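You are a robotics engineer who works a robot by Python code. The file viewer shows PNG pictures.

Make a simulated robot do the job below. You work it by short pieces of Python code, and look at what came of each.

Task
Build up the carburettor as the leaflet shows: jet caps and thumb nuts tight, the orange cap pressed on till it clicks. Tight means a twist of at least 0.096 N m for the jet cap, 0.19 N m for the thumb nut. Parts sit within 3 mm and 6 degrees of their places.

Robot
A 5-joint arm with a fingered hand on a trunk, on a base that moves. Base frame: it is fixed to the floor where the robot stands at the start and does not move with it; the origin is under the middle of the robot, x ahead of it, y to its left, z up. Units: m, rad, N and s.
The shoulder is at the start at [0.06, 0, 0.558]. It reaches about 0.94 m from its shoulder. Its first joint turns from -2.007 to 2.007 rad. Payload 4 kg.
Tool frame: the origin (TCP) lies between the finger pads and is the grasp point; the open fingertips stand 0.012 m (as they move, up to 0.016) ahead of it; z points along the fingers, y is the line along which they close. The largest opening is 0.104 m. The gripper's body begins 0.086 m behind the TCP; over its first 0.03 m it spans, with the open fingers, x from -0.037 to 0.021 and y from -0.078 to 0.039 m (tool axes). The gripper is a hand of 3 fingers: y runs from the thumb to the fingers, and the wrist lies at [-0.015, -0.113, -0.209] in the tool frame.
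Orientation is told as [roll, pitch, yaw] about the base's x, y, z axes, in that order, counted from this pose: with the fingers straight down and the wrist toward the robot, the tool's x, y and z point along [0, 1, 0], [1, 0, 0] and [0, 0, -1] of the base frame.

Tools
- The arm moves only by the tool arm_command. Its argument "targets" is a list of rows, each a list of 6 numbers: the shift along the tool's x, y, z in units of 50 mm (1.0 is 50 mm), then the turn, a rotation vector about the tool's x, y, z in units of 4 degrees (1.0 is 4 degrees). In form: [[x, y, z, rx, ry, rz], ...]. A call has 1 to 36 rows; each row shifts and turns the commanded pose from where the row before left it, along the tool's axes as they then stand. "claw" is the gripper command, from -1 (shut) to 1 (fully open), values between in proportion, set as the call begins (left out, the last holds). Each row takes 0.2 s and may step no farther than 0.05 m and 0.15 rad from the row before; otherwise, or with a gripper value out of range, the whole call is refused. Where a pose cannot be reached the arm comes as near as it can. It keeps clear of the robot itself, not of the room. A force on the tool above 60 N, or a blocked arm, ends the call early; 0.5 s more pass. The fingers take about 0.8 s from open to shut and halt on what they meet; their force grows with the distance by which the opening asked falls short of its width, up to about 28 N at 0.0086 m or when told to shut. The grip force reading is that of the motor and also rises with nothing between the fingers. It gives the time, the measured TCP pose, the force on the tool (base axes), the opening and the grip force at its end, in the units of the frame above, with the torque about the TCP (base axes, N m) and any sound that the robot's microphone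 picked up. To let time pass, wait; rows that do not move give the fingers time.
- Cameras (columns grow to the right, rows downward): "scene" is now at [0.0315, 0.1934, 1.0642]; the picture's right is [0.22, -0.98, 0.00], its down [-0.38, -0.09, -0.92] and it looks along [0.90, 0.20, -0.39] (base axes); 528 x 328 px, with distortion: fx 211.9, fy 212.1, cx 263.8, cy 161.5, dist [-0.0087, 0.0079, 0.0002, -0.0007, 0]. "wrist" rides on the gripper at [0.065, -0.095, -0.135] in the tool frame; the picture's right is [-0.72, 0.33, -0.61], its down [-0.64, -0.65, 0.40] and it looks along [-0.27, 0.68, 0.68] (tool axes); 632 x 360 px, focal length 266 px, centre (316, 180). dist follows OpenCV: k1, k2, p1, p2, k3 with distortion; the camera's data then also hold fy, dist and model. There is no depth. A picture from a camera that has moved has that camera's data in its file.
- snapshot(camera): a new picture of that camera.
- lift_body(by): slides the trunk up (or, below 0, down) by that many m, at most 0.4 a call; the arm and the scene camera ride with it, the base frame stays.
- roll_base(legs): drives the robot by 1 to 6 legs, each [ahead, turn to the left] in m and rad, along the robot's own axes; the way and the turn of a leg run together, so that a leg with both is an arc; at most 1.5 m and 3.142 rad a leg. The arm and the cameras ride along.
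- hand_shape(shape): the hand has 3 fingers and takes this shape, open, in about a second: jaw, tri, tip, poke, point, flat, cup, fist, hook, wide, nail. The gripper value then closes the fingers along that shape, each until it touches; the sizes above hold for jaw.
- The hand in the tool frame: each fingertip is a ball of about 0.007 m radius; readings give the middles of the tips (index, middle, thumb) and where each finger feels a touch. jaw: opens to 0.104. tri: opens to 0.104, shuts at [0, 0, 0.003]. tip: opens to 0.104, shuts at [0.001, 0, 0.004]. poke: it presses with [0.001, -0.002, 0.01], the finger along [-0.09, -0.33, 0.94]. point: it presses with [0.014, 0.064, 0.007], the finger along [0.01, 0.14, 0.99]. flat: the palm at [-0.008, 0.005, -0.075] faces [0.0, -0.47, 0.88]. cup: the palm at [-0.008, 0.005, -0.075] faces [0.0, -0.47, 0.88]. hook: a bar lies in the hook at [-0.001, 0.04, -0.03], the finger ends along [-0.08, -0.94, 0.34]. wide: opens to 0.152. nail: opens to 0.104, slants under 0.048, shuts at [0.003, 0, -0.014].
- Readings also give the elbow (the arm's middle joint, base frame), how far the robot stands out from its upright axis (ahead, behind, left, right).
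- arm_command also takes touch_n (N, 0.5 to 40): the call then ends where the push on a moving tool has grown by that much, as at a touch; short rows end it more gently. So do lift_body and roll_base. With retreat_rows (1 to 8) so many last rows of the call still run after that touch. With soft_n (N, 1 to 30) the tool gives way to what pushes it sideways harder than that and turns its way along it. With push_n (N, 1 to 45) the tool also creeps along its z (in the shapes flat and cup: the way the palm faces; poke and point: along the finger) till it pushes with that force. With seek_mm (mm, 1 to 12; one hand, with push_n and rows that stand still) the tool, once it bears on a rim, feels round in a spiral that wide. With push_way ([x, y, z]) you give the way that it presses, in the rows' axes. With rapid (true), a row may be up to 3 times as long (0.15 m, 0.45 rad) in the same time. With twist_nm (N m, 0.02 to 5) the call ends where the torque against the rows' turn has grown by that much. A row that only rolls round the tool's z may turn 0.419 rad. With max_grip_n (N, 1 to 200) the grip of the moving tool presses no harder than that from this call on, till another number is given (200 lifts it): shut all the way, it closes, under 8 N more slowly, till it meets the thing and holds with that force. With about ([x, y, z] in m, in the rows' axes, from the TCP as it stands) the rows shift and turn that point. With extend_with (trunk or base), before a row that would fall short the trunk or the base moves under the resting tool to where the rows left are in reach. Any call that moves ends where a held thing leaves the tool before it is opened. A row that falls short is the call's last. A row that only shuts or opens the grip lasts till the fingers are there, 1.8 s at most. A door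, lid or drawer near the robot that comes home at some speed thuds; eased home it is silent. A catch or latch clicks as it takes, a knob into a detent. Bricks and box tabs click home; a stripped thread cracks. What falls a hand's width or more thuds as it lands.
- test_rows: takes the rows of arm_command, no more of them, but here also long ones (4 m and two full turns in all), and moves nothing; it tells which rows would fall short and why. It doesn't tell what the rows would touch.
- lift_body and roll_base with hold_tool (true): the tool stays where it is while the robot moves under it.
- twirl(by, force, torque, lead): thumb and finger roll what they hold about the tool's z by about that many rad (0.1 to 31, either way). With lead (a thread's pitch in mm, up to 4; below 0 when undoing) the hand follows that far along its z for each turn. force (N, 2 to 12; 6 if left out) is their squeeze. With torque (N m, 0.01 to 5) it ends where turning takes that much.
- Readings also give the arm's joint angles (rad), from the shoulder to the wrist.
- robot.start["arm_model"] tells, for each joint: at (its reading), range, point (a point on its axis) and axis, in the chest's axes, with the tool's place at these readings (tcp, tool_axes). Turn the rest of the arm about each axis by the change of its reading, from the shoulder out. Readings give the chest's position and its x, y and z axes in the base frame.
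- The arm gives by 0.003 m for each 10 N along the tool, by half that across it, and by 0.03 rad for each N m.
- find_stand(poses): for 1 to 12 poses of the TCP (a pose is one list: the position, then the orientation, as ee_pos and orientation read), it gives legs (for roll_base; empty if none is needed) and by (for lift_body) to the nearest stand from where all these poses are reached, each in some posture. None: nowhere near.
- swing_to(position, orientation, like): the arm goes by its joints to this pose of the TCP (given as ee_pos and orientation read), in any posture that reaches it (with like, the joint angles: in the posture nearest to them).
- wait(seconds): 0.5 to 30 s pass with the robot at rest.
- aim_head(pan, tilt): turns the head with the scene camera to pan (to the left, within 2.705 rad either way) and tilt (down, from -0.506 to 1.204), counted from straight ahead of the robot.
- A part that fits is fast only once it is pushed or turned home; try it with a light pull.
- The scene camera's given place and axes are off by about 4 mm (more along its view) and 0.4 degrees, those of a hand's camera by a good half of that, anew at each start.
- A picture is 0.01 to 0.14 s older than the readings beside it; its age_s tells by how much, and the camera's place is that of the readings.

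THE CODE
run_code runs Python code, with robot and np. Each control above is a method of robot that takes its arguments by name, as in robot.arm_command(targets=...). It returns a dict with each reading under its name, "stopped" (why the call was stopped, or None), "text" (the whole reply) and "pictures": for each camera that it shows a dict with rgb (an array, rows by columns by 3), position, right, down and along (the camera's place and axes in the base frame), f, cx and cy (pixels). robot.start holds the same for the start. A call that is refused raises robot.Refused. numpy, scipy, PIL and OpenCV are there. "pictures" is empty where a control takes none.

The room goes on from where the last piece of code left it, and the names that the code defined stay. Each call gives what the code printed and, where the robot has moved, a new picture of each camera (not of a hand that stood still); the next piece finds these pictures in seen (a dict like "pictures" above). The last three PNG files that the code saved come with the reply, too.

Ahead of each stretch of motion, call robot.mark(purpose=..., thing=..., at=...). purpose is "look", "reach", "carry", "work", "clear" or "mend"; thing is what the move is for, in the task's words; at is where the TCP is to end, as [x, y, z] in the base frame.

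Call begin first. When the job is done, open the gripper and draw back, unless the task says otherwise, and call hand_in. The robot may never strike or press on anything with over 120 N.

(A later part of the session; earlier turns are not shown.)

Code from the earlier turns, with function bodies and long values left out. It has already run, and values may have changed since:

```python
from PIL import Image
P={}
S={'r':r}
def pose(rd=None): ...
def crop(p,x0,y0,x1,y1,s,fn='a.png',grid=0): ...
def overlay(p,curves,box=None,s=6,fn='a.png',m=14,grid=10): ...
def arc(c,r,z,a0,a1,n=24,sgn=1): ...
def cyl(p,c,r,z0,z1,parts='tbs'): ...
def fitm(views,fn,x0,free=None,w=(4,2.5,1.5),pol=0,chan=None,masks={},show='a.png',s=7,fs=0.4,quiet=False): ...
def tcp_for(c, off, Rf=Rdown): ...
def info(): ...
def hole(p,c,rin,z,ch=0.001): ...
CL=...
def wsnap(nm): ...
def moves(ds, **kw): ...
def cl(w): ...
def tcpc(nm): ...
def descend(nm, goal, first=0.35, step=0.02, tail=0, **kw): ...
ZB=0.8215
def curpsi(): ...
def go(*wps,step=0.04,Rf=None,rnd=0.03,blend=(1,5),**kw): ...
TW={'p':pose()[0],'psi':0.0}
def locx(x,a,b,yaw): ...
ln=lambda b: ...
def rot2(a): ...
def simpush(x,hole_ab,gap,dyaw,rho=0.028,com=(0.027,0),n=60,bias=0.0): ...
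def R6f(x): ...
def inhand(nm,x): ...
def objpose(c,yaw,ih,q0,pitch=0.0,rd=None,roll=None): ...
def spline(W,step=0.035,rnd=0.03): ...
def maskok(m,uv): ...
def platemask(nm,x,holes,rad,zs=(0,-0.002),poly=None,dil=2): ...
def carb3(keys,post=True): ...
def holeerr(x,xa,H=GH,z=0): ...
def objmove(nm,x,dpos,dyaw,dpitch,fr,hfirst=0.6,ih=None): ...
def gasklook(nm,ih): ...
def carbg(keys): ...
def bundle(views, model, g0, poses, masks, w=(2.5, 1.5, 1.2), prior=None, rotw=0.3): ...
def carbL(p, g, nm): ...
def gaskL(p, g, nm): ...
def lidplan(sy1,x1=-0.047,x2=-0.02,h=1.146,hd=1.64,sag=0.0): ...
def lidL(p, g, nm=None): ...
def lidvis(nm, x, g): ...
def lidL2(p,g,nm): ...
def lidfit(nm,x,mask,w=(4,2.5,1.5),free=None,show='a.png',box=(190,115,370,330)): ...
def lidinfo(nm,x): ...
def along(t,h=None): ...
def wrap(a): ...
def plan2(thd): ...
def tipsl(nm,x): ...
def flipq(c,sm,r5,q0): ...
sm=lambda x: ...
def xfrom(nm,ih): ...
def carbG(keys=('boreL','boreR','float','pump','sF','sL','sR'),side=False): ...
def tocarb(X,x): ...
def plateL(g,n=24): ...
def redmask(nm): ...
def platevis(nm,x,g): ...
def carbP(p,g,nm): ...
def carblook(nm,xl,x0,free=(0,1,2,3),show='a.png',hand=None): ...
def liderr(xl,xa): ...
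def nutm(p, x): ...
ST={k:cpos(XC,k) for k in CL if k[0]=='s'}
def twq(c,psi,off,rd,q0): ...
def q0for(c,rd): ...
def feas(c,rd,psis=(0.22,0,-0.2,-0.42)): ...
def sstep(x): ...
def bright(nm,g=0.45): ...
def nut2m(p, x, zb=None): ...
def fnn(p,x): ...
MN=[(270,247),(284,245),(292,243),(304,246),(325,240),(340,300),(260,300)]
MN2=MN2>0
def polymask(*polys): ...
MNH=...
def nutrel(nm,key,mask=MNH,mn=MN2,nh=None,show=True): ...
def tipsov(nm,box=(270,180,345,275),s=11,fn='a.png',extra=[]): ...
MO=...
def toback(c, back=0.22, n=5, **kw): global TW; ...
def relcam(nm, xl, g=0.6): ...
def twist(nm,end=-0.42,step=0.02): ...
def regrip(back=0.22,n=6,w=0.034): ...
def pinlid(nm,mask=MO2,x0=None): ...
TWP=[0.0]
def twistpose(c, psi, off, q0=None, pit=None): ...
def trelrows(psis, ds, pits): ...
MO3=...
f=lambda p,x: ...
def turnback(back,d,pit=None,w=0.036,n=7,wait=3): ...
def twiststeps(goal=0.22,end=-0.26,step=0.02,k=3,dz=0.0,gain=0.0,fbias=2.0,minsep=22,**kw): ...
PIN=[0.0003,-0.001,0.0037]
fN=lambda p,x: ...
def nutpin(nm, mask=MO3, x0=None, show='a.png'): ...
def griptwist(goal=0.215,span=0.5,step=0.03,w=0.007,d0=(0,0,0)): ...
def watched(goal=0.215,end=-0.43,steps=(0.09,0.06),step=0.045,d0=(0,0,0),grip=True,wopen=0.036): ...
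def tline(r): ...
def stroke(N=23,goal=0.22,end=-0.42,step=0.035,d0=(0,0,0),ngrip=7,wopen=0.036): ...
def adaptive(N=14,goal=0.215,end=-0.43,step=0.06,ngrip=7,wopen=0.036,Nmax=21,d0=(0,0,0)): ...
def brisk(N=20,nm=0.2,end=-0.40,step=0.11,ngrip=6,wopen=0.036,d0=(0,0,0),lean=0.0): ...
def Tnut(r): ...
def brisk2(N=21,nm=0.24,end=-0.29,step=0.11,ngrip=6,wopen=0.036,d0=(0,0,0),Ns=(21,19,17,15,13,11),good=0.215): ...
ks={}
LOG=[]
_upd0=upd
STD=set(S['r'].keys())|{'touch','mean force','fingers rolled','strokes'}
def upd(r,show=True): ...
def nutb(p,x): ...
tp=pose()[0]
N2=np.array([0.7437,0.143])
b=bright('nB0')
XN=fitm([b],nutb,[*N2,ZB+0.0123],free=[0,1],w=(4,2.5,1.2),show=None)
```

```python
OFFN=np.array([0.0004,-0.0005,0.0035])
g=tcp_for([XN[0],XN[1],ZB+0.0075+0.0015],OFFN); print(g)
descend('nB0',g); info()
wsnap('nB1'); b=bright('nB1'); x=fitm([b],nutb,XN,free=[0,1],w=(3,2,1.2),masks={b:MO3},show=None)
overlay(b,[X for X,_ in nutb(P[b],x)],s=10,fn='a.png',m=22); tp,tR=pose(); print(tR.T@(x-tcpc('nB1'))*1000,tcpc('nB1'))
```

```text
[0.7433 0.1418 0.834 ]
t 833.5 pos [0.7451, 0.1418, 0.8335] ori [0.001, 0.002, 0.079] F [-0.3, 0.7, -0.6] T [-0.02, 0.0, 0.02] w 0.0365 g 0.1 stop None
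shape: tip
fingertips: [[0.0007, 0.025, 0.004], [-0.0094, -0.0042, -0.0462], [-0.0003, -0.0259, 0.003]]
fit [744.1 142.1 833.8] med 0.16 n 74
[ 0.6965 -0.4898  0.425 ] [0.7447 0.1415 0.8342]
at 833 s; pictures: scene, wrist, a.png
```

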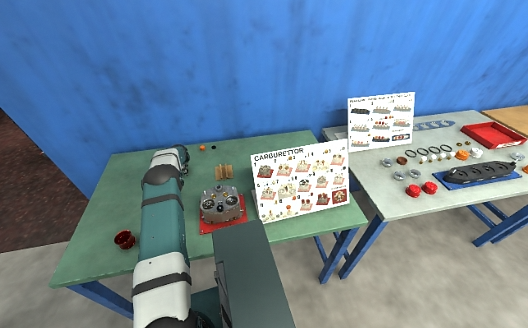

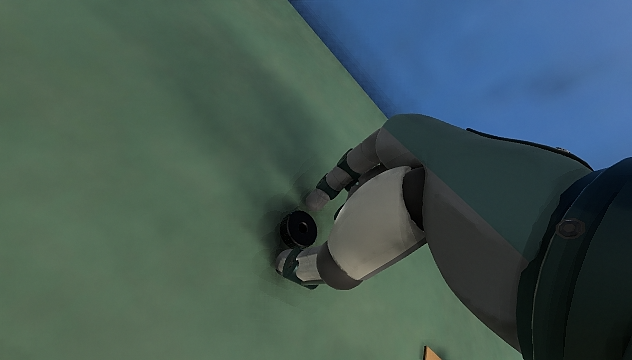

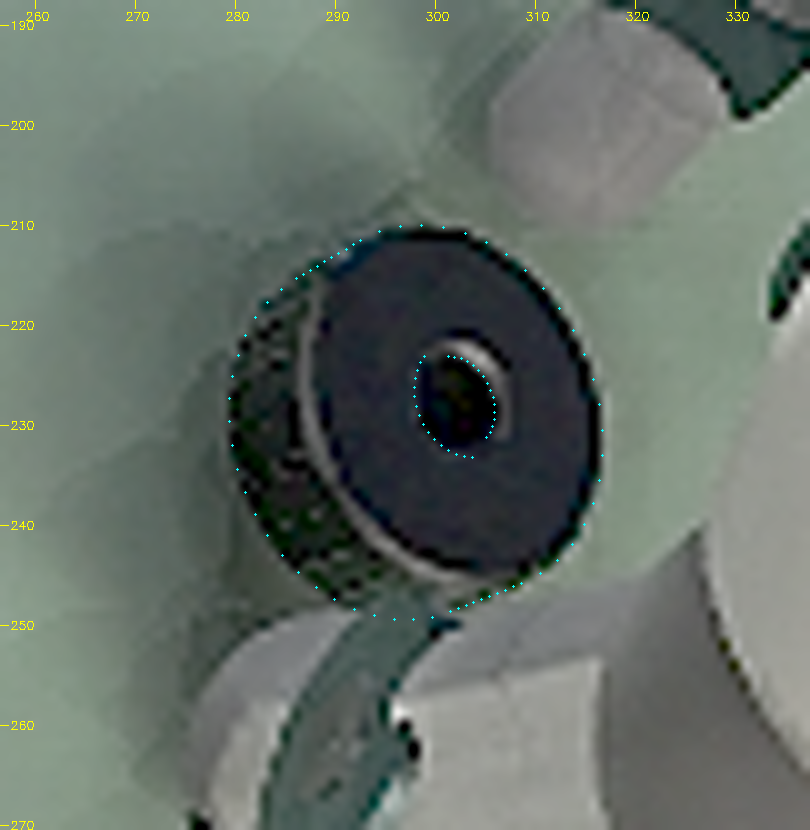

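```python
moves([[0,0.0002,-0.0011]]+[[0,0,0]]*6,claw=-1,max_grip_n=5); info()
wsnap('nB2'); b=bright('nB2'); x=fitm([b],nutb,x,free=[0,1],w=(3,2,1.2),masks={b:MN2},show=None)
overlay(b,[X for X,_ in nutb(P[b],x)],s=10,fn='a.png',m=22); tp,tR=pose(); NH=tR.T@(x-tcpc('nB2')); print(NH*1000,tcpc('nB2'))
```

```text
t 838.9 pos [0.7434, 0.1407, 0.832] ori [0.001, 0.003, 0.078] F [0.2, 0.3, 2.4] T [0.02, 0.03, 0.0] w 0.0182 g 5.3 stop None
mean force: [-0.36, 0.01, 1.14]
shape: tip
fingertips: [[0.0001, 0.0183, 0.0033], [-0.0085, -0.003, -0.0528], [-0.0004, -0.0157, 0.0038]]
touch: [[-0.0002, 0.013, 0.0033], -, [0.0009, -0.0119, 0.0054]]
fit [744.6 142.7 833.8] med 0.21 n 65
[ 1.2789  1.4802 -1.527 ] [0.7433 0.1413 0.8323]
at 839 s; pictures: scene, wrist, a.png
```

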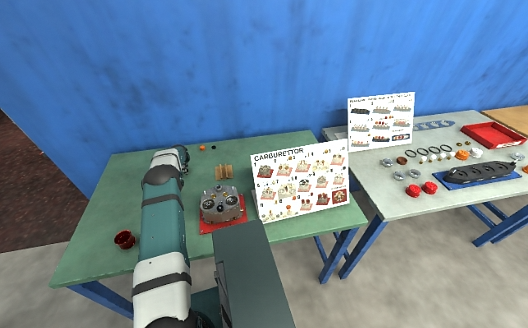

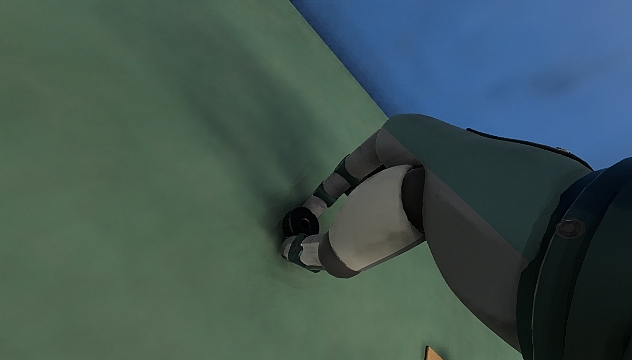

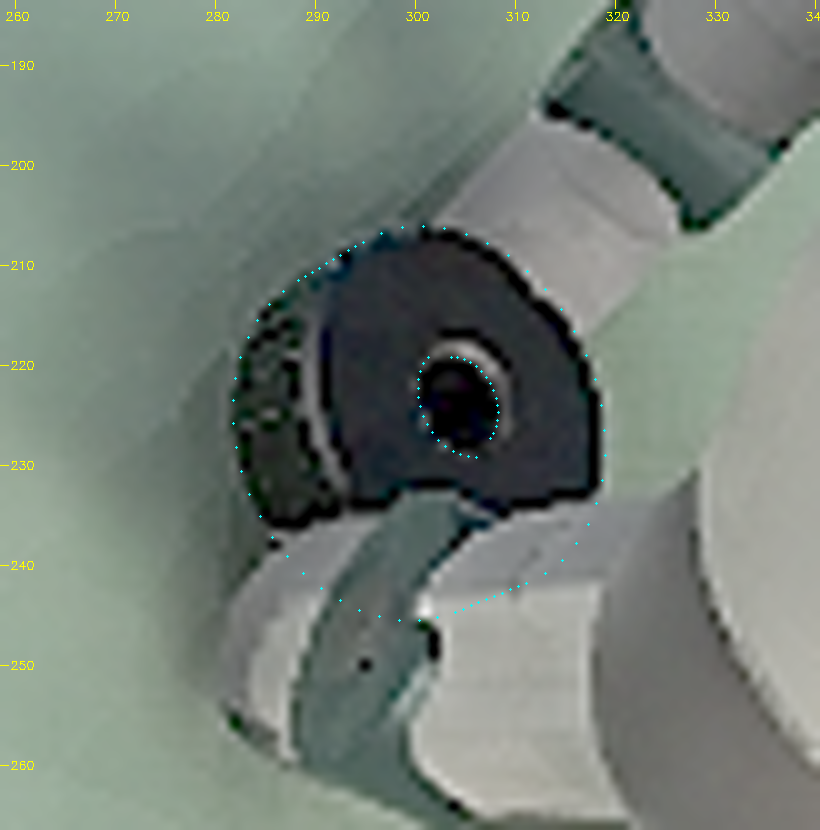

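```python
g=tcp_for([*ST['sL'],0.981],NH); tp=pose()[0]
robot.mark(purpose='carry',thing='thumb nut',at=[float(g[0]),float(g[1]),0.946])
go(tp+[0,0,0.05],[0.66,0.105,1.005],[g[0],g[1],1.012],g,step=0.035,rnd=0.05); info()
wsnap('nB3')
def nutstud(nm,key,nh,mask=MNH,mn=MN2,show='a.png'):
    x6=lidfit(nm,np.r_[0.425,-0.0268,0.9313,-0.0018,0,0],mask,free=[0,1,2,3],show=None); R=R6f(x6)
    tp,tR=pose(P[nm]['rd']); nc=tcpc(nm)+tR@nh; b=bright(nm,0.6)
    xn=fitm([b],nutb,nc,free=[0,1],w=(2,1.5,1.2),masks={b:mn},show=None)
    sp=locx(x6,CL[key][0],CL[key][1]+0.0004,x6[3]*10)
    print('nut-stud mm',((xn[:2]-sp)*1000).round(2),'nut foot over lid',((xn[2]-0.0123-x6[2])*1000).round(2),'moved in hand',((xn-nc)*1000).round(2))
    if show: overlay(b,[X for X,_ in nutb(P[b],xn)+cyl(P[b],sp,0.00275,x6[2],x6[2]+0.015,'tsb')],s=14,fn=show,m=10)
    return x6,xn,sp
x6,xn,sp=nutstud('nB3','sL',NH)
```

```text
t 842.2 pos [0.4821, 0.0303, 0.9788] ori [0.002, -0.002, -0.099] F [-0.3, -0.9, 0.1] T [0.01, 0.03, -0.02] w 0.0182 g 4.8 stop None
   err [-0.5622  1.5109 -0.673 ] [ 0.0018 -0.0022  0.0012]
shape: tip
fingertips: [[0.0001, 0.0183, 0.0033], [-0.0081, -0.0018, -0.0551], [-0.0004, -0.0157, 0.0038]]
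touch: [[-0.0005, 0.0131, 0.0038], -, [0.0001, -0.0101, 0.0026]]
fit [425.7 -28.  932.   -2.    0.    0. ] med 0.22 n 191
yaw,roll,pitch [-1.12  0.    0.  ]
fit [483.7  30.7 980.9] med 0.14 n 62
nut-stud mm [-1.32  1.45] nut foot over lid 36.59 moved in hand [ 0.34 -0.29  0.  ]
at 842 s; pictures: scene, wrist, a.png
```

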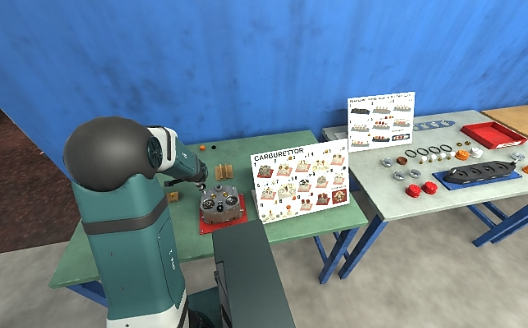

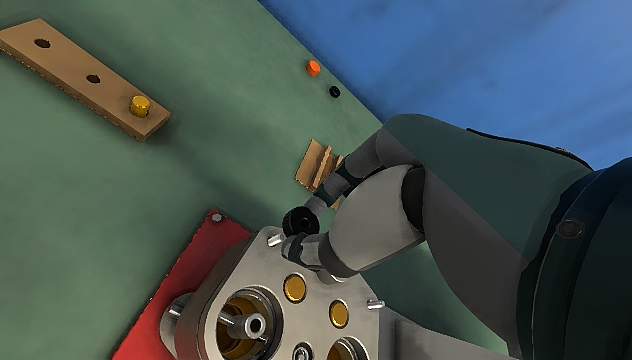

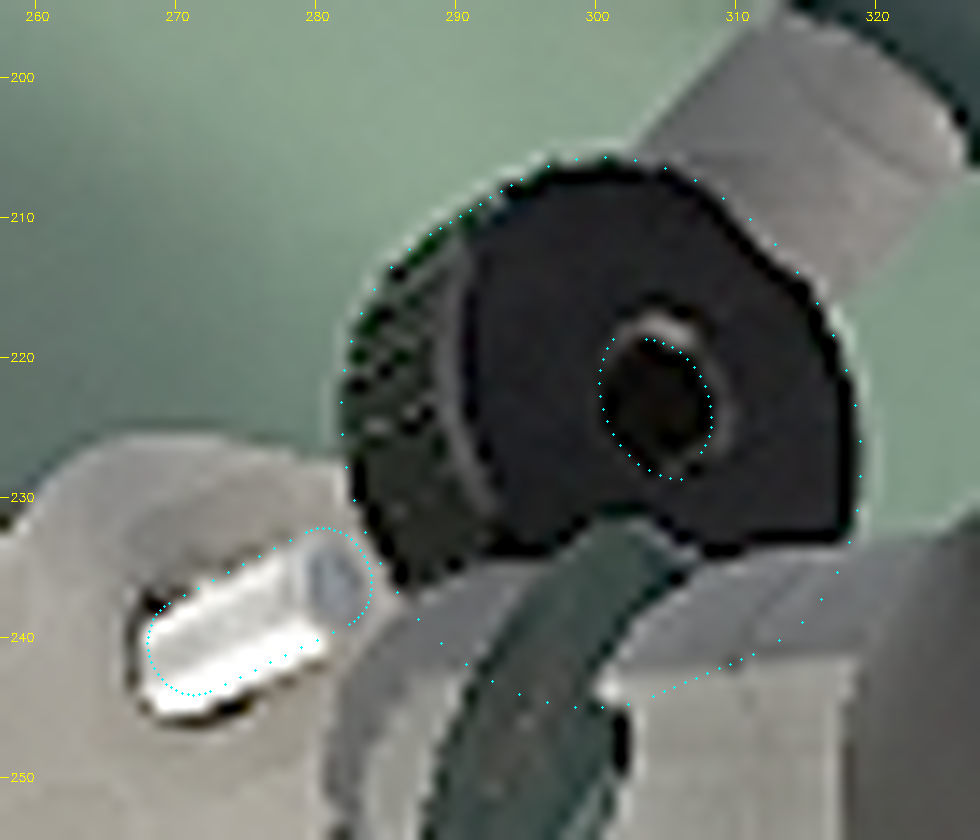

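```python
b='nB3'; xs=fitm([b],lambda p,x: cyl(p,x[:2],0.0029,x6[2],x6[2]+0.015,'s')+[arc(x[:2],0.0021,x6[2]+0.0153,0,360,20)],sp,w=(1.5,1.2,1.0),show=None); SOFF=xs-sp; print(SOFF*1000)
SOFF=np.clip(SOFF,-0.0006,0.0006)
d=sp+SOFF-xn[:2]; dz=-(xn[2]-0.0123-x6[2]-0.0153-0.002); print(d*1000,dz)
moves([[d[0]*.6,d[1]*.6,dz*.25],[d[0]*.4,d[1]*.4,dz*.4],[0,0,dz*.25],[0,0,dz*.1]])
wsnap('nB4'); x6,xn,sp=nutstud('nB4','sL',NH); print((sp+SOFF-xn[:2])*1000)
```

```text
fit [484.5  28.9] med 0.24 n 35
[-0.5125 -0.3615]
[ 0.8062 -1.8083] -0.019287964327289166
t 847.0 pos [0.4844, 0.0278, 0.9598] ori [0.0, -0.002, -0.101] F [-0.2, 0.4, -0.5] T [0.0, 0.02, 0.0] w 0.0183 g 4.9 stop None
fit [425.7 -27.3 930.1  -1.9   0.    0. ] med 0.2 n 151
yaw,roll,pitch [-1.09  0.    0.  ]
fit [485.5  28.9 961.8] med 0.1 n 63
nut-stud mm [ 0.54 -1.15] nut foot over lid 19.33 moved in hand [ 0.2  -0.14  0.  ]
[-1.0543  0.7926]
at 847 s; pictures: scene, wrist, a.png
```

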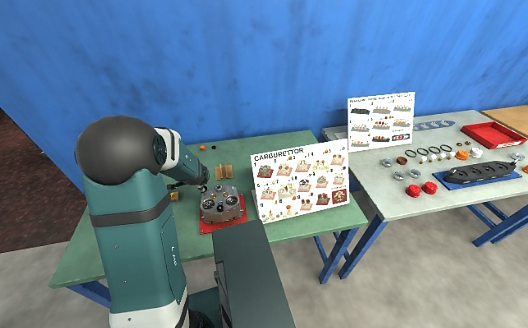

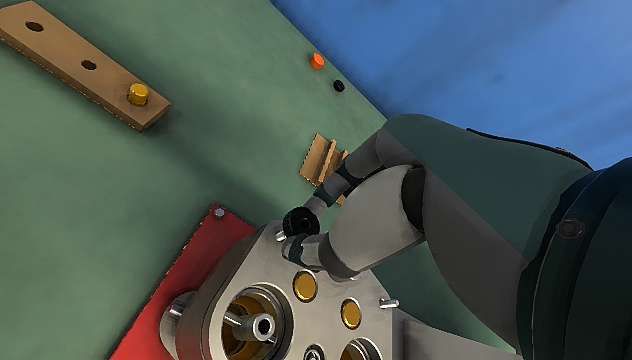

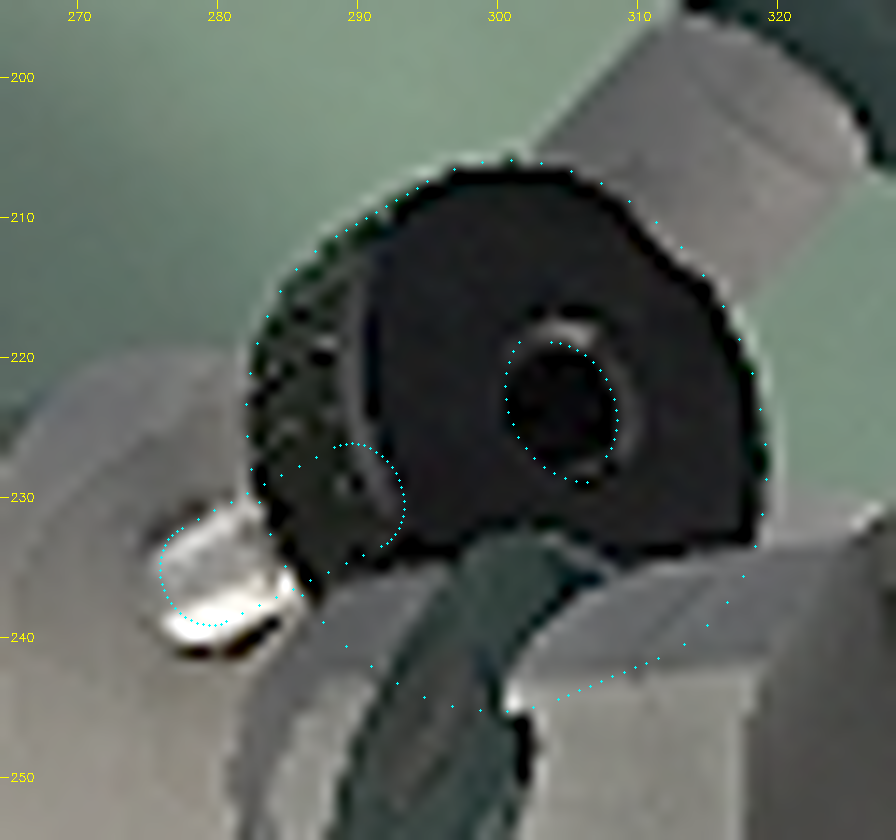

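```python
moves([[-0.001,0.0007,-0.001]]+[[0,0,-0.0013]]*12,touch_n=3.0,soft_n=1.0); info()
wsnap('nB5'); x6,xn,sp=nutstud('nB5','sL',NH); print((sp+SOFF-xn[:2])*1000)
```

```text
EXTRA {'stopped in row 13': "the force on the tool changed by as much as was asked; the commanded pose now lies on the row's line, as far along as the tool got"}
t 854.0 pos [0.4831, 0.0285, 0.9461] ori [0.0, -0.002, -0.101] F [0.1, -0.9, 0.8] T [-0.02, -0.05, -0.01] w 0.0191 g 5.3 stop stopped in row 13: the force on the tool changed by as much as was asked; the commanded pose now lies on the row's line, as far along as the tool got
shape: tip
fingertips: [[0.0001, 0.0183, 0.0033], [-0.0081, -0.0018, -0.0551], [-0.0004, -0.0157, 0.0038]]
touch: [[-0.0002, 0.013, 0.0051], -, [0.0008, -0.0097, 0.0027]]
stopped in row 13: the force on the tool changed by as much as was asked; the commanded pose now lies on the row's line, as far along as the tool got
fit [425.6 -27.4 931.6  -1.8   0.    0. ] med 0.17 n 133
yaw,roll,pitch [-1.01  0.    0.  ]
fit [484.3  29.7 947.9] med 0.23 n 60
nut-stud mm [-0.56 -0.17] nut foot over lid 3.98 moved in hand [ 0.13 -0.21  0.  ]
[ 0.0518 -0.187 ]
at 854 s; pictures: scene, wrist, a.png
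```

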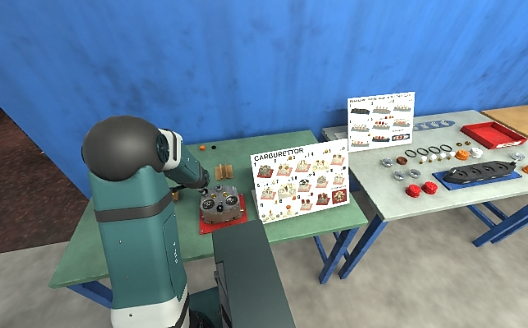

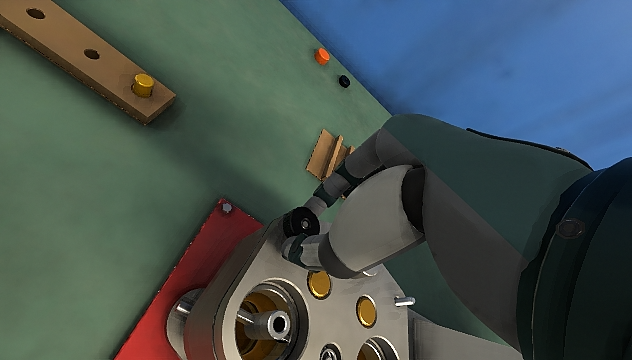

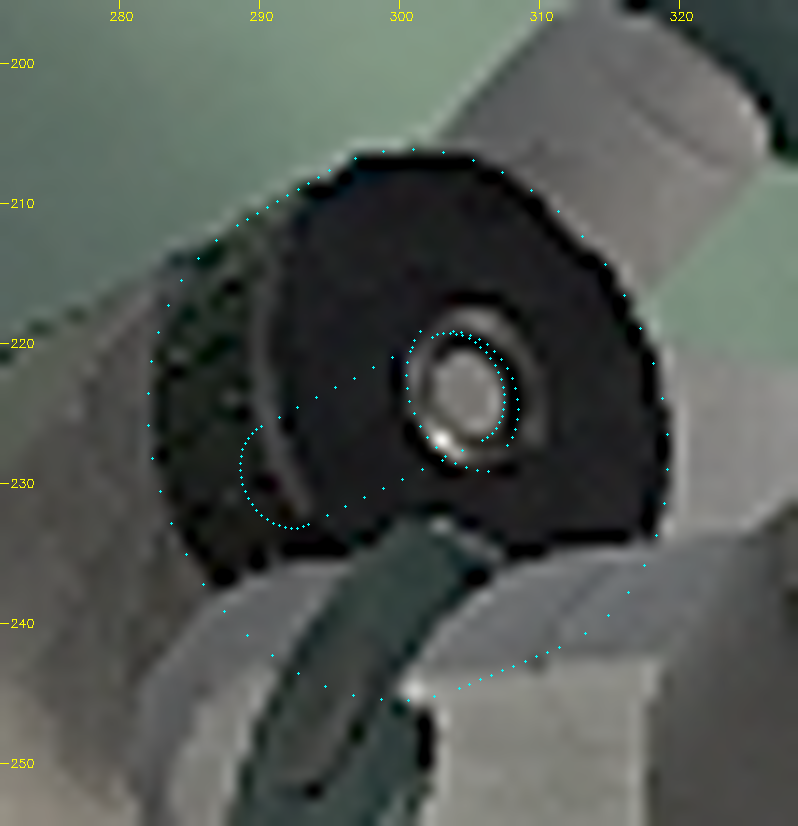

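```python
robot.mark(purpose='work',thing='thumb nut',at=[0.484,0.029,0.9425])
upd(robot.twirl(by=8,force=9,torque=0.05,lead=1.2)); info()
def nuth(nm,key,mask=MO3,show='a.png'):
    # the nut's top under the stud's top, and the pinch point against the stud
    x6=lidfit(nm,np.r_[0.425,-0.0272,0.9313,-0.0018,0,0],mask,free=[0,1,2,3],show=None); L_=relcam(nm,x6)
    tp,tR=pose(P[nm]['rd']); pin=R6f(x6).T@(tcpc(nm)+tR@PIN-x6[:3])
    f=lambda p,x: cyl(p,x[:2],0.0126,x[2]-0.009,x[2]-0.0009,'tbs')+cyl(p,x[:2],0.00275,x[2],0.0149,'t')
    best=fitm([L_],f,[CL[key][0]-0.0004,CL[key][1],0.0132],w=(2.5,1.5,1.2),masks={L_:mask},show=None)
    print('pinch',pin*1000,'pinch-nut',(pin[:2]-best[:2])*1000,'nut top',best[2]*1000)
    if show: overlay(L_,[X for X,_ in f(P[L_],best)],s=14,fn=show,m=14)
    return R6f(x6),pin,best
wsnap('nB6'); R,pin,xn=nuth('nB6','sL')
```

```text
t 878.4 pos [0.4832, 0.029, 0.9434] ori [0.0, -0.002, -0.101] F [0.3, 0.4, -0.5] T [-0.01, 0.04, -0.02] w 0.0258 g 0.0 stop None
shape: tip
fingertips: [[0.0069, 0.0216, 0.0047], [-0.0081, -0.0017, -0.0485], [-0.0083, -0.018, 0.0035]]
fingers rolled: 7.994
strokes: 12
fit [425.7 -26.7 931.   -1.8   0.    0. ] med 0.24 n 125
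yaw,roll,pitch [-1.04  0.    0.  ]
fit [57.9 58.  14.7] med 0.15 n 66
pinch [55.2382 57.5972  9.2765] pinch-nut [-2.6279 -0.45  ] nut top 14.686209459288266
at 878 s; pictures: scene, wrist, a.png
```

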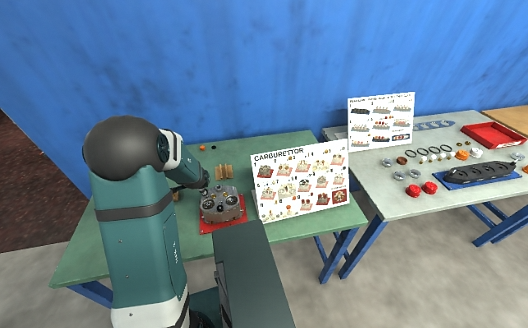

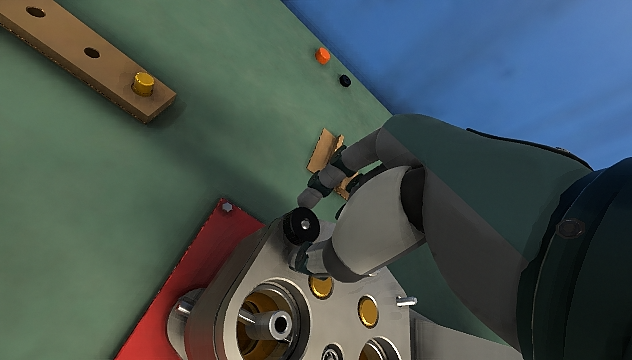

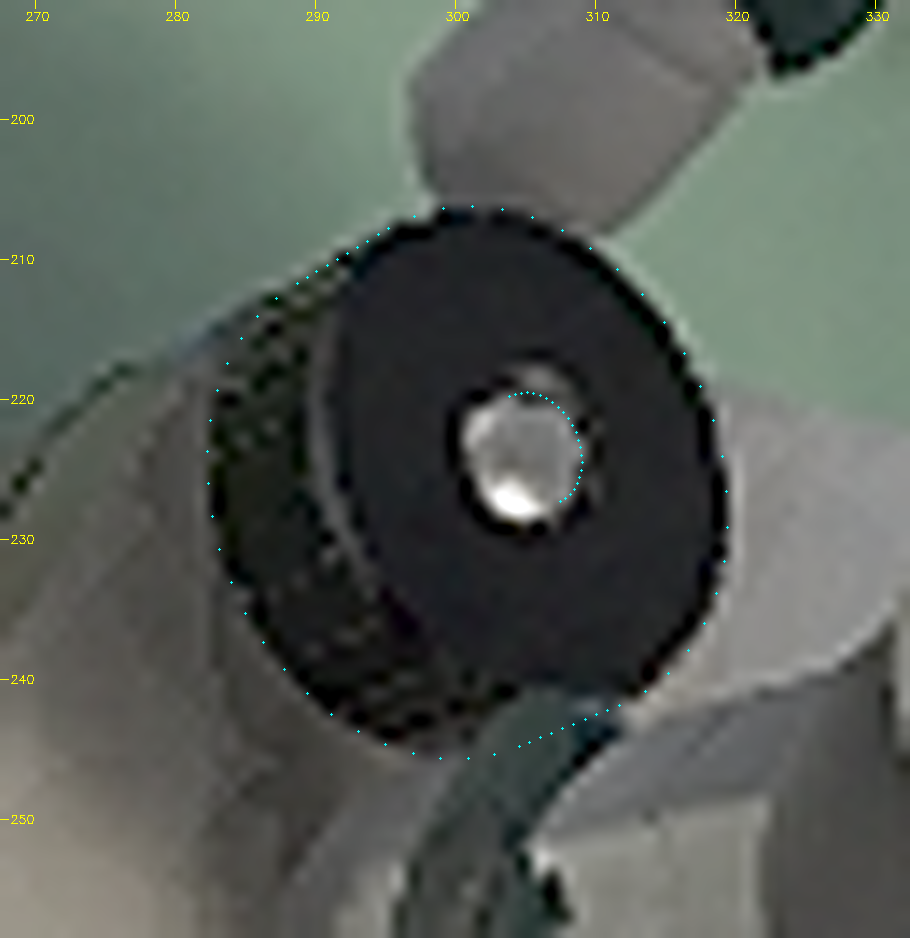

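```python
upd(robot.twirl(by=11,force=9,torque=0.05,lead=0.6)); info()
MO6=polymask([(290,255),(302,240),(312,241),(331,234),(331,215),(335,200),(320,209),(300,208),(294,195),(310,175),(345,150),(385,110),(632,110),(632,360),(420,360),(410,260),(360,300),(320,300),(285,285)])
wsnap('nB7'); R,pin,xn=nuth('nB7','sL',MO6)
```

```text
t 918.2 pos [0.4825, 0.0281, 0.9424] ori [0.0, -0.002, -0.101] F [0.2, 0.5, 0.3] T [-0.02, -0.02, 0.0] w 0.0234 g 0.1 stop None
mean force: [1.1, -0.94, 0.12]
shape: tip
fingertips: [[0.0068, 0.0209, 0.0045], [-0.0077, -0.003, -0.0495], [-0.0069, -0.0184, 0.0038]]
fingers rolled: 11.013
strokes: 17
fit [424.3 -26.9 930.6  -1.6   0.    0. ] med 0.22 n 129
yaw,roll,pitch [-0.92  0.    0.  ]
fit [59.3 57.7 12.5] med 0.13 n 72
pinch [56.6498 56.9644  8.3177] pinch-nut [-2.6288 -0.7705] nut top 12.500762124737237
at 918 s; pictures: scene, wrist, a.png
```

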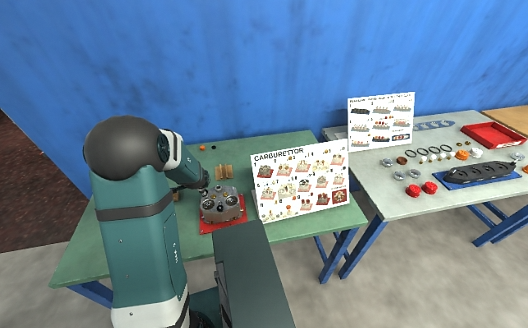

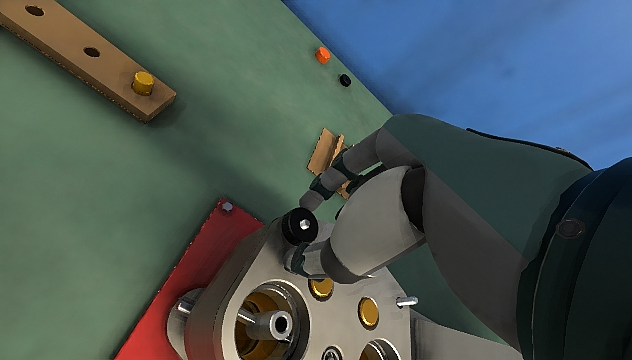

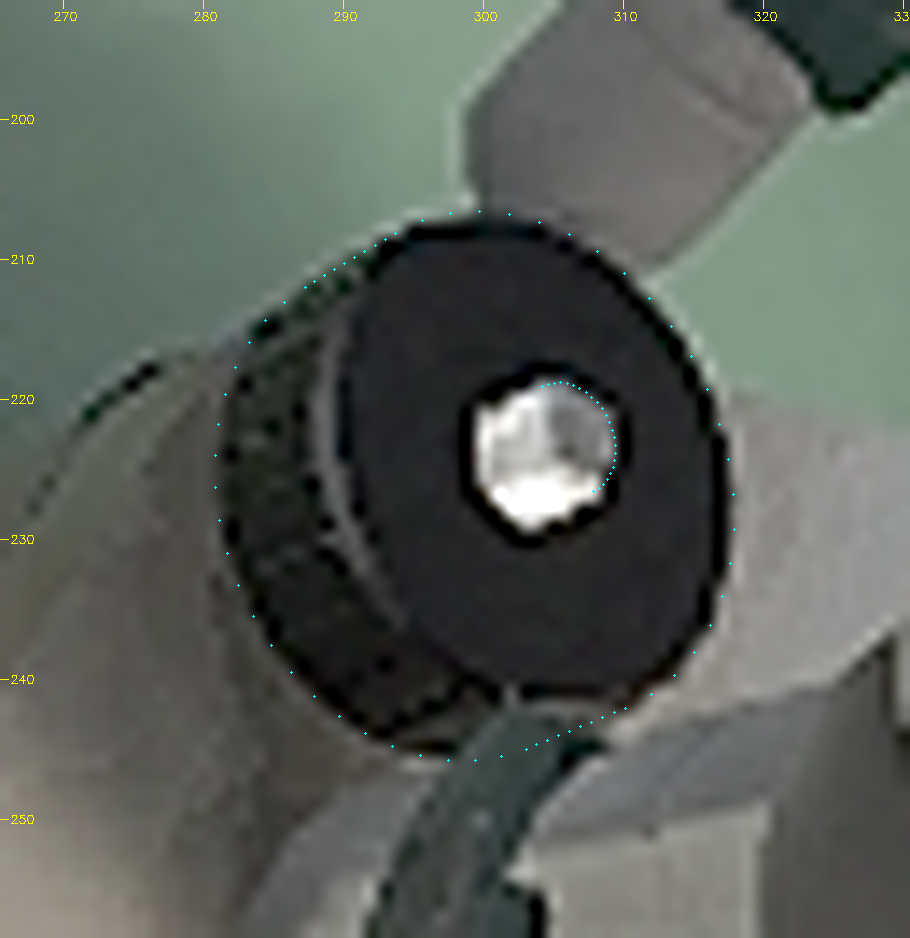

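```python
for k,m in(('nA8',MO),('nA9',MO3),('nA18',MO3),('nA23',MO3),('nA24',MO3)): nuth(k,'sF',m,show=None)
wsnap('nB7'); R,pin,xn=nuth('nB7','sL',MO6,show=None)
A=[crop(P[bright(k,0.8)],u-12,v-12,u+12,v+12,25,None) for k,u,v in(('nA23',305,229),('nB7',304,224))]; Image.fromarray(np.hstack(A)).save('a.png')
```

```text
fit [424.5 -27.  930.9  -1.8   0.    0. ] med 0.23 n 266
yaw,roll,pitch [-1.05  0.    0.  ]
fit [-33.8   0.6  12.3] med 0.12 n 73
pinch [-23.7941 -11.6093   9.4273] pinch-nut [ 10.0141 -12.2054] nut top 12.280921140378316
fit [423.9 -26.7 931.6  -1.6   0.    0. ] med 0.21 n 204
yaw,roll,pitch [-0.9  0.   0. ]
fit [-33.7   0.8  12.5] med 0.18 n 67
pinch [-33.6429   0.3777   7.784 ] pinch-nut [ 0.0566 -0.3865] nut top 12.458885514566624
fit [425.7 -27.5 931.   -1.5   0.    0. ] med 0.22 n 226
yaw,roll,pitch [-0.89  0.    0.  ]
fit [-34.3   0.3  12.2] med 0.15 n 67
pinch [-33.3764   2.3186   8.932 ] pinch-nut [0.9715 1.9748] nut top 12.194957445634522
fit [425.5 -26.1 931.1  -1.4   0.    0. ] med 0.21 n 250
yaw,roll,pitch [-0.81  0.    0.  ]
fit [-34.6   0.5  12.3] med 0.16 n 67
pinch [-33.1212   1.3286   7.0309] pinch-nut [1.4836 0.8746] nut top 12.312021527761901
fit [425.8 -27.4 931.5  -1.6   0.    0. ] med 0.21 n 200
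yaw,roll,pitch [-0.93  0.    0.  ]
fit [-34.6   0.2  12.4] med 0.17 n 69
pinch [-33.5295  -1.1004   8.1998] pinch-nut [ 1.1021 -1.3444] nut top 12.36413935554426
fit [424.2 -27.  930.5  -1.9   0.    0. ] med 0.25 n 132
yaw,roll,pitch [-1.06  0.    0.  ]
fit [59.3 57.8 12.4] med 0.1 n 71
pinch [56.6163 57.2681  8.479 ] pinch-nut [-2.638  -0.5678] nut top 12.434496168660575
at 922 s; pictures: a.png
```

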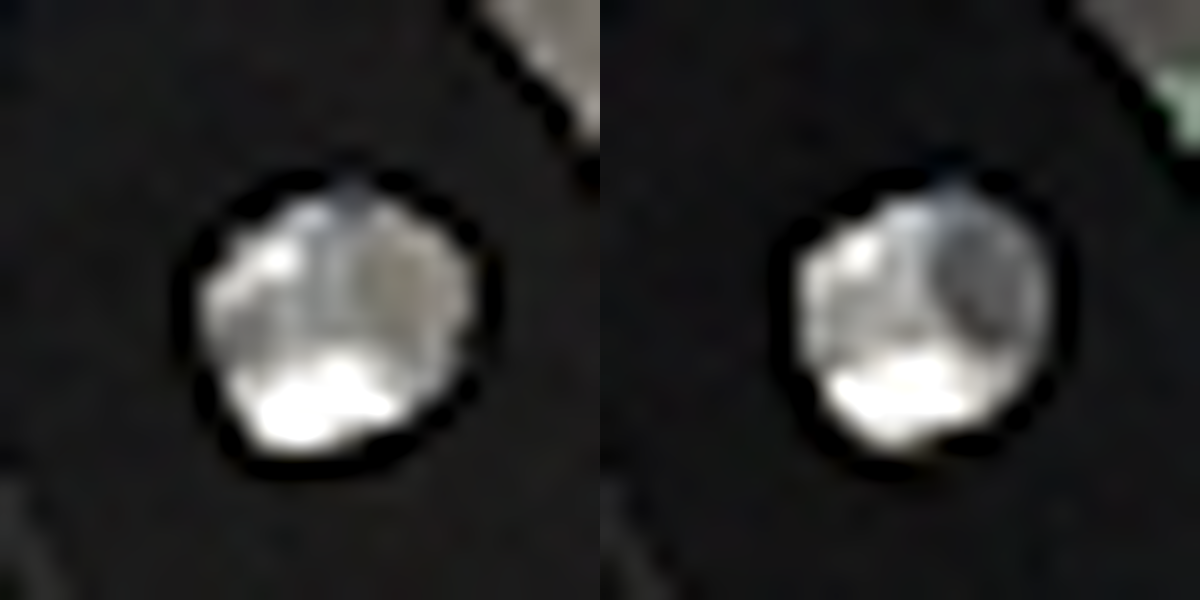

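```python
upd(robot.twirl(by=2.0,force=9,torque=0.04,lead=0.2)); info()
wsnap('nB8'); R,pin,xn=nuth('nB8','sL',MO6)
```

```text
t 932.6 pos [0.4824, 0.0281, 0.9421] ori [0.0, -0.002, -0.101] F [0.6, -0.4, 0.1] T [0.01, 0.02, 0.03] w 0.0265 g 0.0 stop the twist at the wrist rose to the torque asked for
mean force: [1.37, -0.67, 0.01]
shape: tip
fingertips: [[0.0011, 0.019, 0.0045], [-0.0091, -0.0031, -0.05], [0.001, -0.0192, 0.0015]]
fingers rolled: 1.449
strokes: 2
stopped: the twist at the wrist rose to the torque asked for
fit [424.2 -27.1 930.2  -1.6   0.    0. ] med 0.23 n 126
yaw,roll,pitch [-0.94  0.    0.  ]
fit [59.5 57.6 12.3] med 0.13 n 70
pinch [56.6141 57.2407  8.3993] pinch-nut [-2.8546 -0.4062] nut top 12.258856888943827
at 933 s; pictures: scene, wrist, a.png
```

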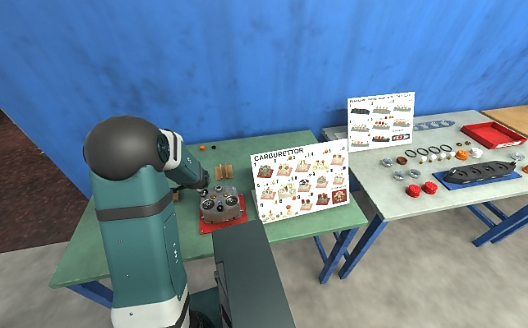

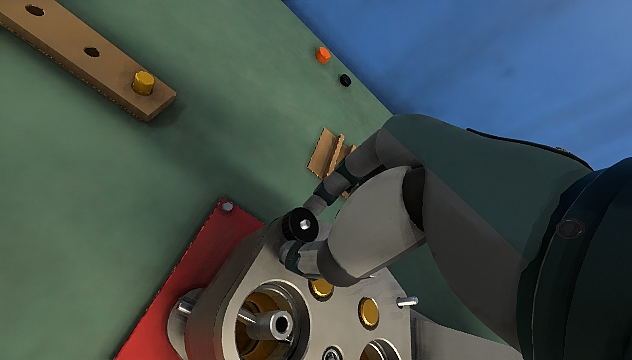

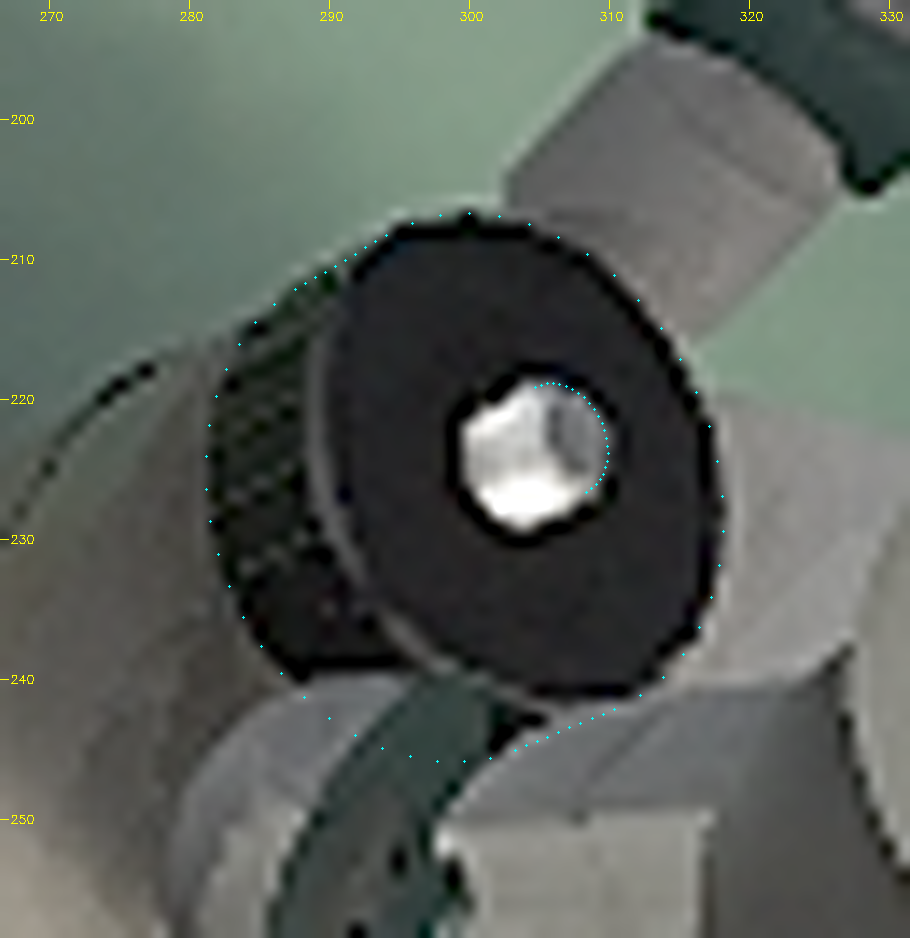

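```python
tp,tR=pose(); TW={'p':tp.copy(),'psi':0.0}; TWP[0]=0.0; print(PIN,curpsi())
turnback(0.40,[0.0025,0.0008,-0.0001],0.01,w=0.036,n=6,wait=0); info()
wsnap('nB9'); R,pin,xn=nuth('nB9','sL',MO3)
```

```text
[0.0003, -0.001, 0.0037] 0.0006579282001767245
t 934.3 pos [0.4844, 0.0317, 0.9422] ori [-0.294, -0.01, 0.301] F [-0.1, 1.0, -0.6] T [0.0, 0.01, -0.01] w 0.0363 g 0.0 stop None
shape: tip
fingertips: [[0.0003, 0.0253, 0.0034], [-0.0087, -0.0043, -0.0467], [0.0002, -0.0263, 0.0031]]
fit [424.5 -26.4 931.1  -1.5   0.    0. ] med 0.23 n 143
yaw,roll,pitch [-0.85  0.    0.  ]
fit [59.5 57.9 12.3] med 0.18 n 66
pinch [58.9612 58.0343  8.325 ] pinch-nut [-0.5744  0.1671] nut top 12.305012038929378
at 934 s; pictures: scene, wrist, a.png
```

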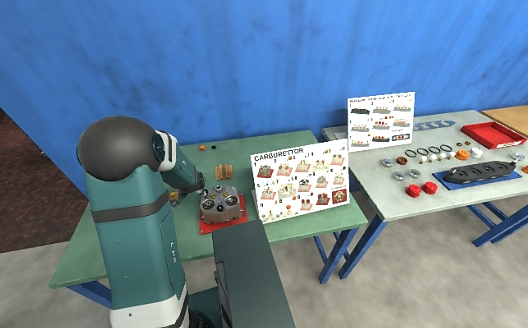

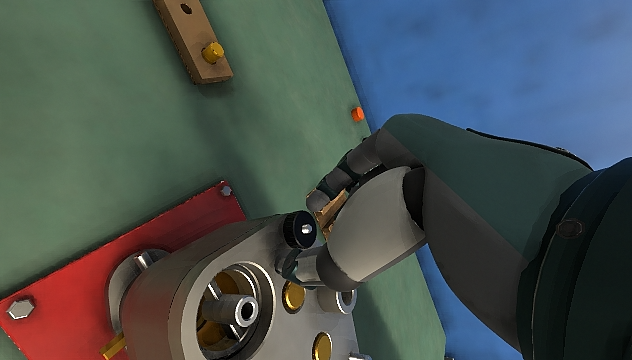

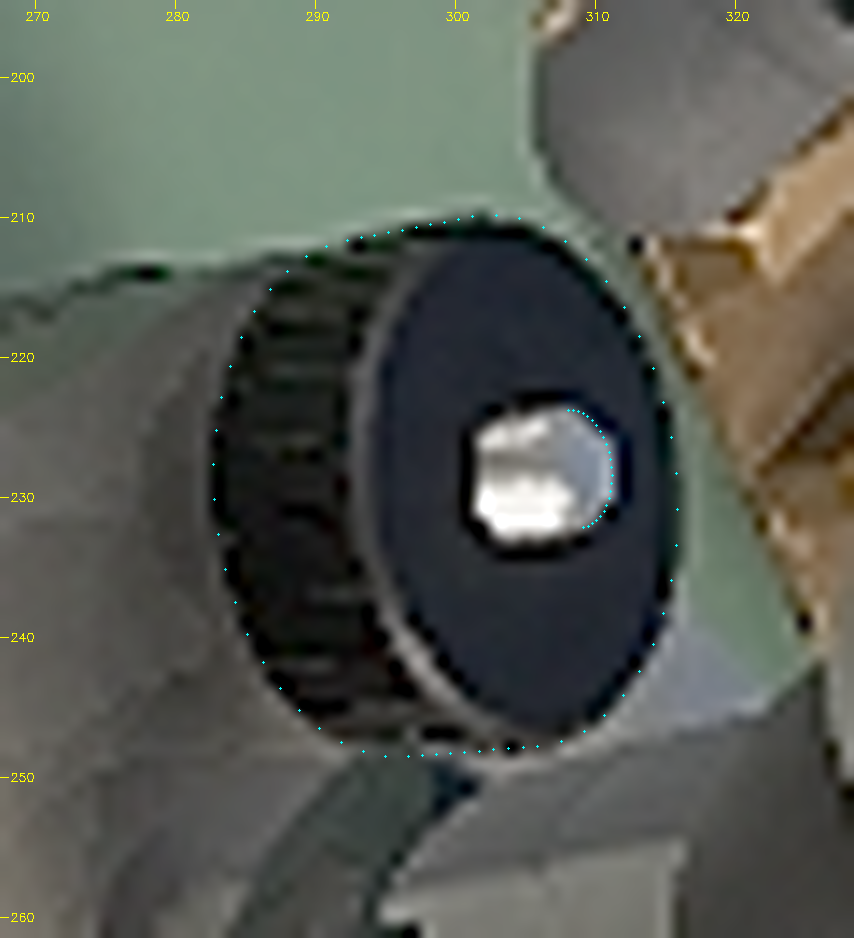

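```python
H=brisk2(N=22,end=-0.421,d0=(0,0.0002,-0.0001),Ns=(22,22))
```

```text
938.3 psi -0.414 T [-0.03, 0.0, 0.11] F [-1.8, -6.9, 1.1] w 0.0157 21.9 [ 1.7 11.2  4.3] [ -4.9 -15.    1.1] [2.2, 9.8, 4.1] [-3.1, -12.7, 2.3]  []
938.6 psi -0.414 T [-0.06, -0.01, 0.16] F [-2.7, -7.8, 0.0] w 0.0157 22.0 [ 2.2 13.4  4.2] [ -4.1 -15.2   1.4] [2.3, 9.4, 4.3] [-2.2, -12.5, 2.4]  []
939.3 psi -0.418 T [-0.03, -0.02, 0.02] F [-4.3, -13.2, 0.1] w 0.0156 21.5 [ 5.5 12.6  3.6] [ -0.4 -15.3   2. ] [6.4, 9.4, 4.2] [1.5, -13.6, 2.5]  []
941.9 psi -0.416 T [-0.02, 0.06, -0.02] F [-0.3, -0.4, 0.3] w 0.0377 0.1 [ 0.3 24.7  4.2] [  0.1 -26.2   3. ] None None  []
[0.096 0.153 0.011]
at 942 s; pictures: scene, wrist
```

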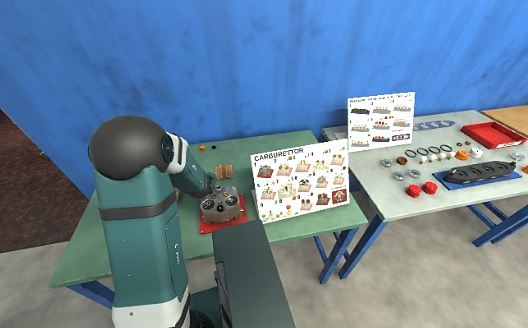

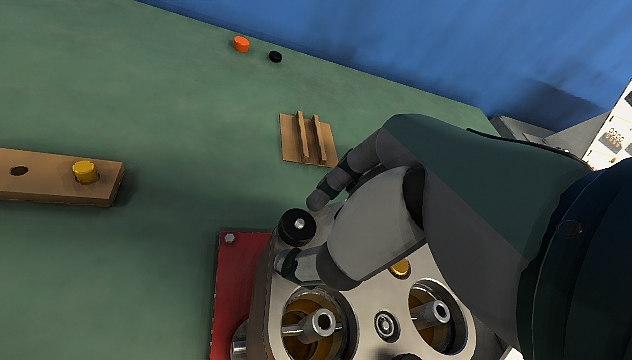

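```python
turnback(0.32,[0,0.0005,0],0.01,w=0.036,n=8,wait=0); info()
wsnap('nB10'); R,pin,xn=nuth('nB10','sL',MO3)
```

```text
t 943.9 pos [0.4837, 0.0306, 0.9415] ori [-0.228, -0.015, 0.218] F [0.1, -0.1, -0.2] T [0.03, 0.0, -0.01] w 0.0378 g 0.1 stop None
shape: tip
fingertips: [[0.0003, 0.0247, 0.0042], [-0.0078, -0.0044, -0.0474], [0.0001, -0.0262, 0.003]]
fit [423.8 -27.4 929.5  -1.5   0.    0. ] med 0.28 n 140
yaw,roll,pitch [-0.85  0.    0.  ]
fit [59.8 57.7 12.3] med 0.12 n 66
pinch [58.8099 58.4865  8.4795] pinch-nut [-0.9406  0.8294] nut top 12.260623076212253
at 944 s; pictures: scene, wrist, a.png
```

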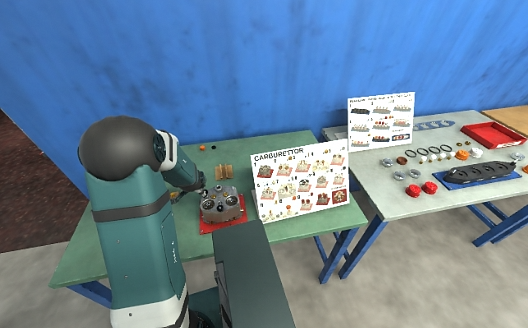

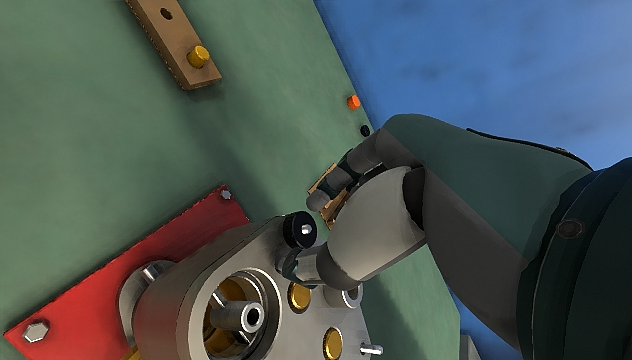

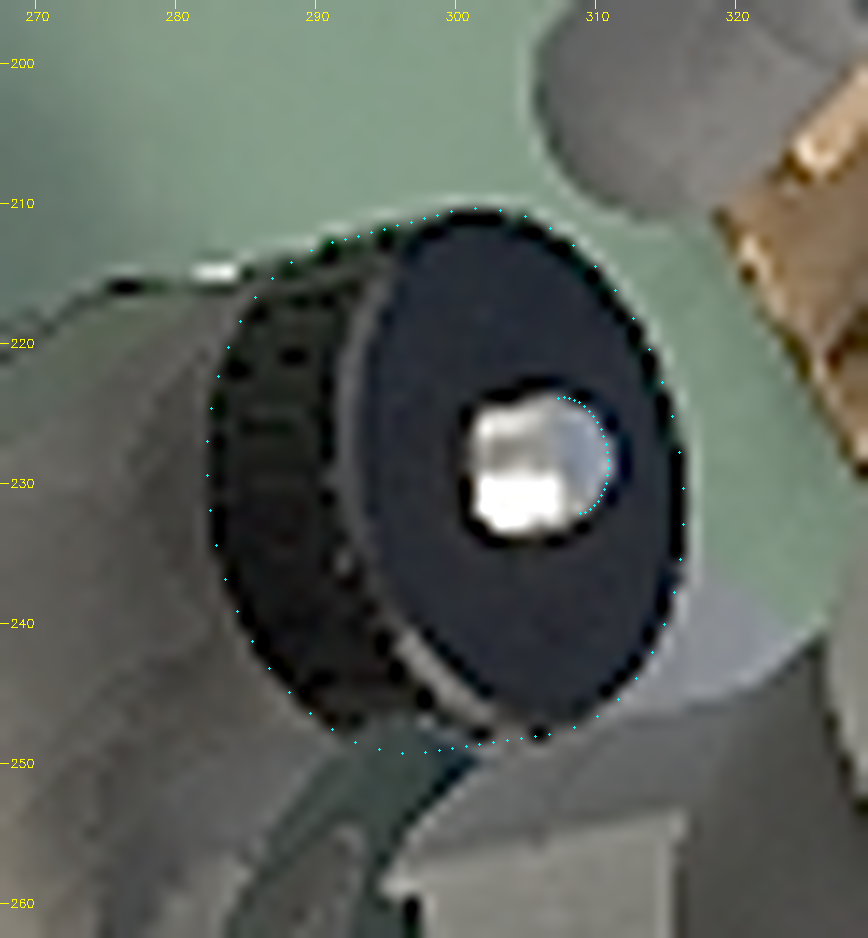

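```python
H=brisk2(N=21,end=-0.391,d0=(0.0003,0,-0.0002),Ns=(21,21))
```

```text
EXTRA {'stops so far': '1, the hardest at 80 N', 'stopped in row 7': 'the force on the tool passed its limit at 80 N (the readings are from after the stop); the commanded pose is now the measured one'}
946.4 psi 0.320 T [0.29, -0.88, 0.15] F [-15.6, 15.8, 40.5] w 0.0023 11.4 [2.4 1.1 2. ] [-1.1 -5.2  0.3] None None stopped in row 7: the force on the tool passed its limit at  []
   EXTRA {'stops so far': '1, the hardest at 80 N', 'stopped in row 1': 'the held thing left the tool; the commanded pose is now the measured one'}
947.3 psi 0.319 T [0.03, 0.02, -0.03] F [1.9, 0.9, -0.3] w 0.0 21.3 [ 3.  -2.1  2.6] [-5.   0.1 -0.6] None None stopped in row 1: the held thing left the tool; the commande []
   EXTRA {'stops so far': '1, the hardest at 80 N'}
948.7 psi 0.319 T [-0.02, -0.02, 0.0] F [-0.2, 1.0, -0.8] w 0.0368 0.0 [ 0.6 23.5  3.5] [  0.3 -25.9   3.2] None None  []
[ 0.184 -0.032]
at 949 s; hardest force stop 80 N; pictures: scene, wrist
```

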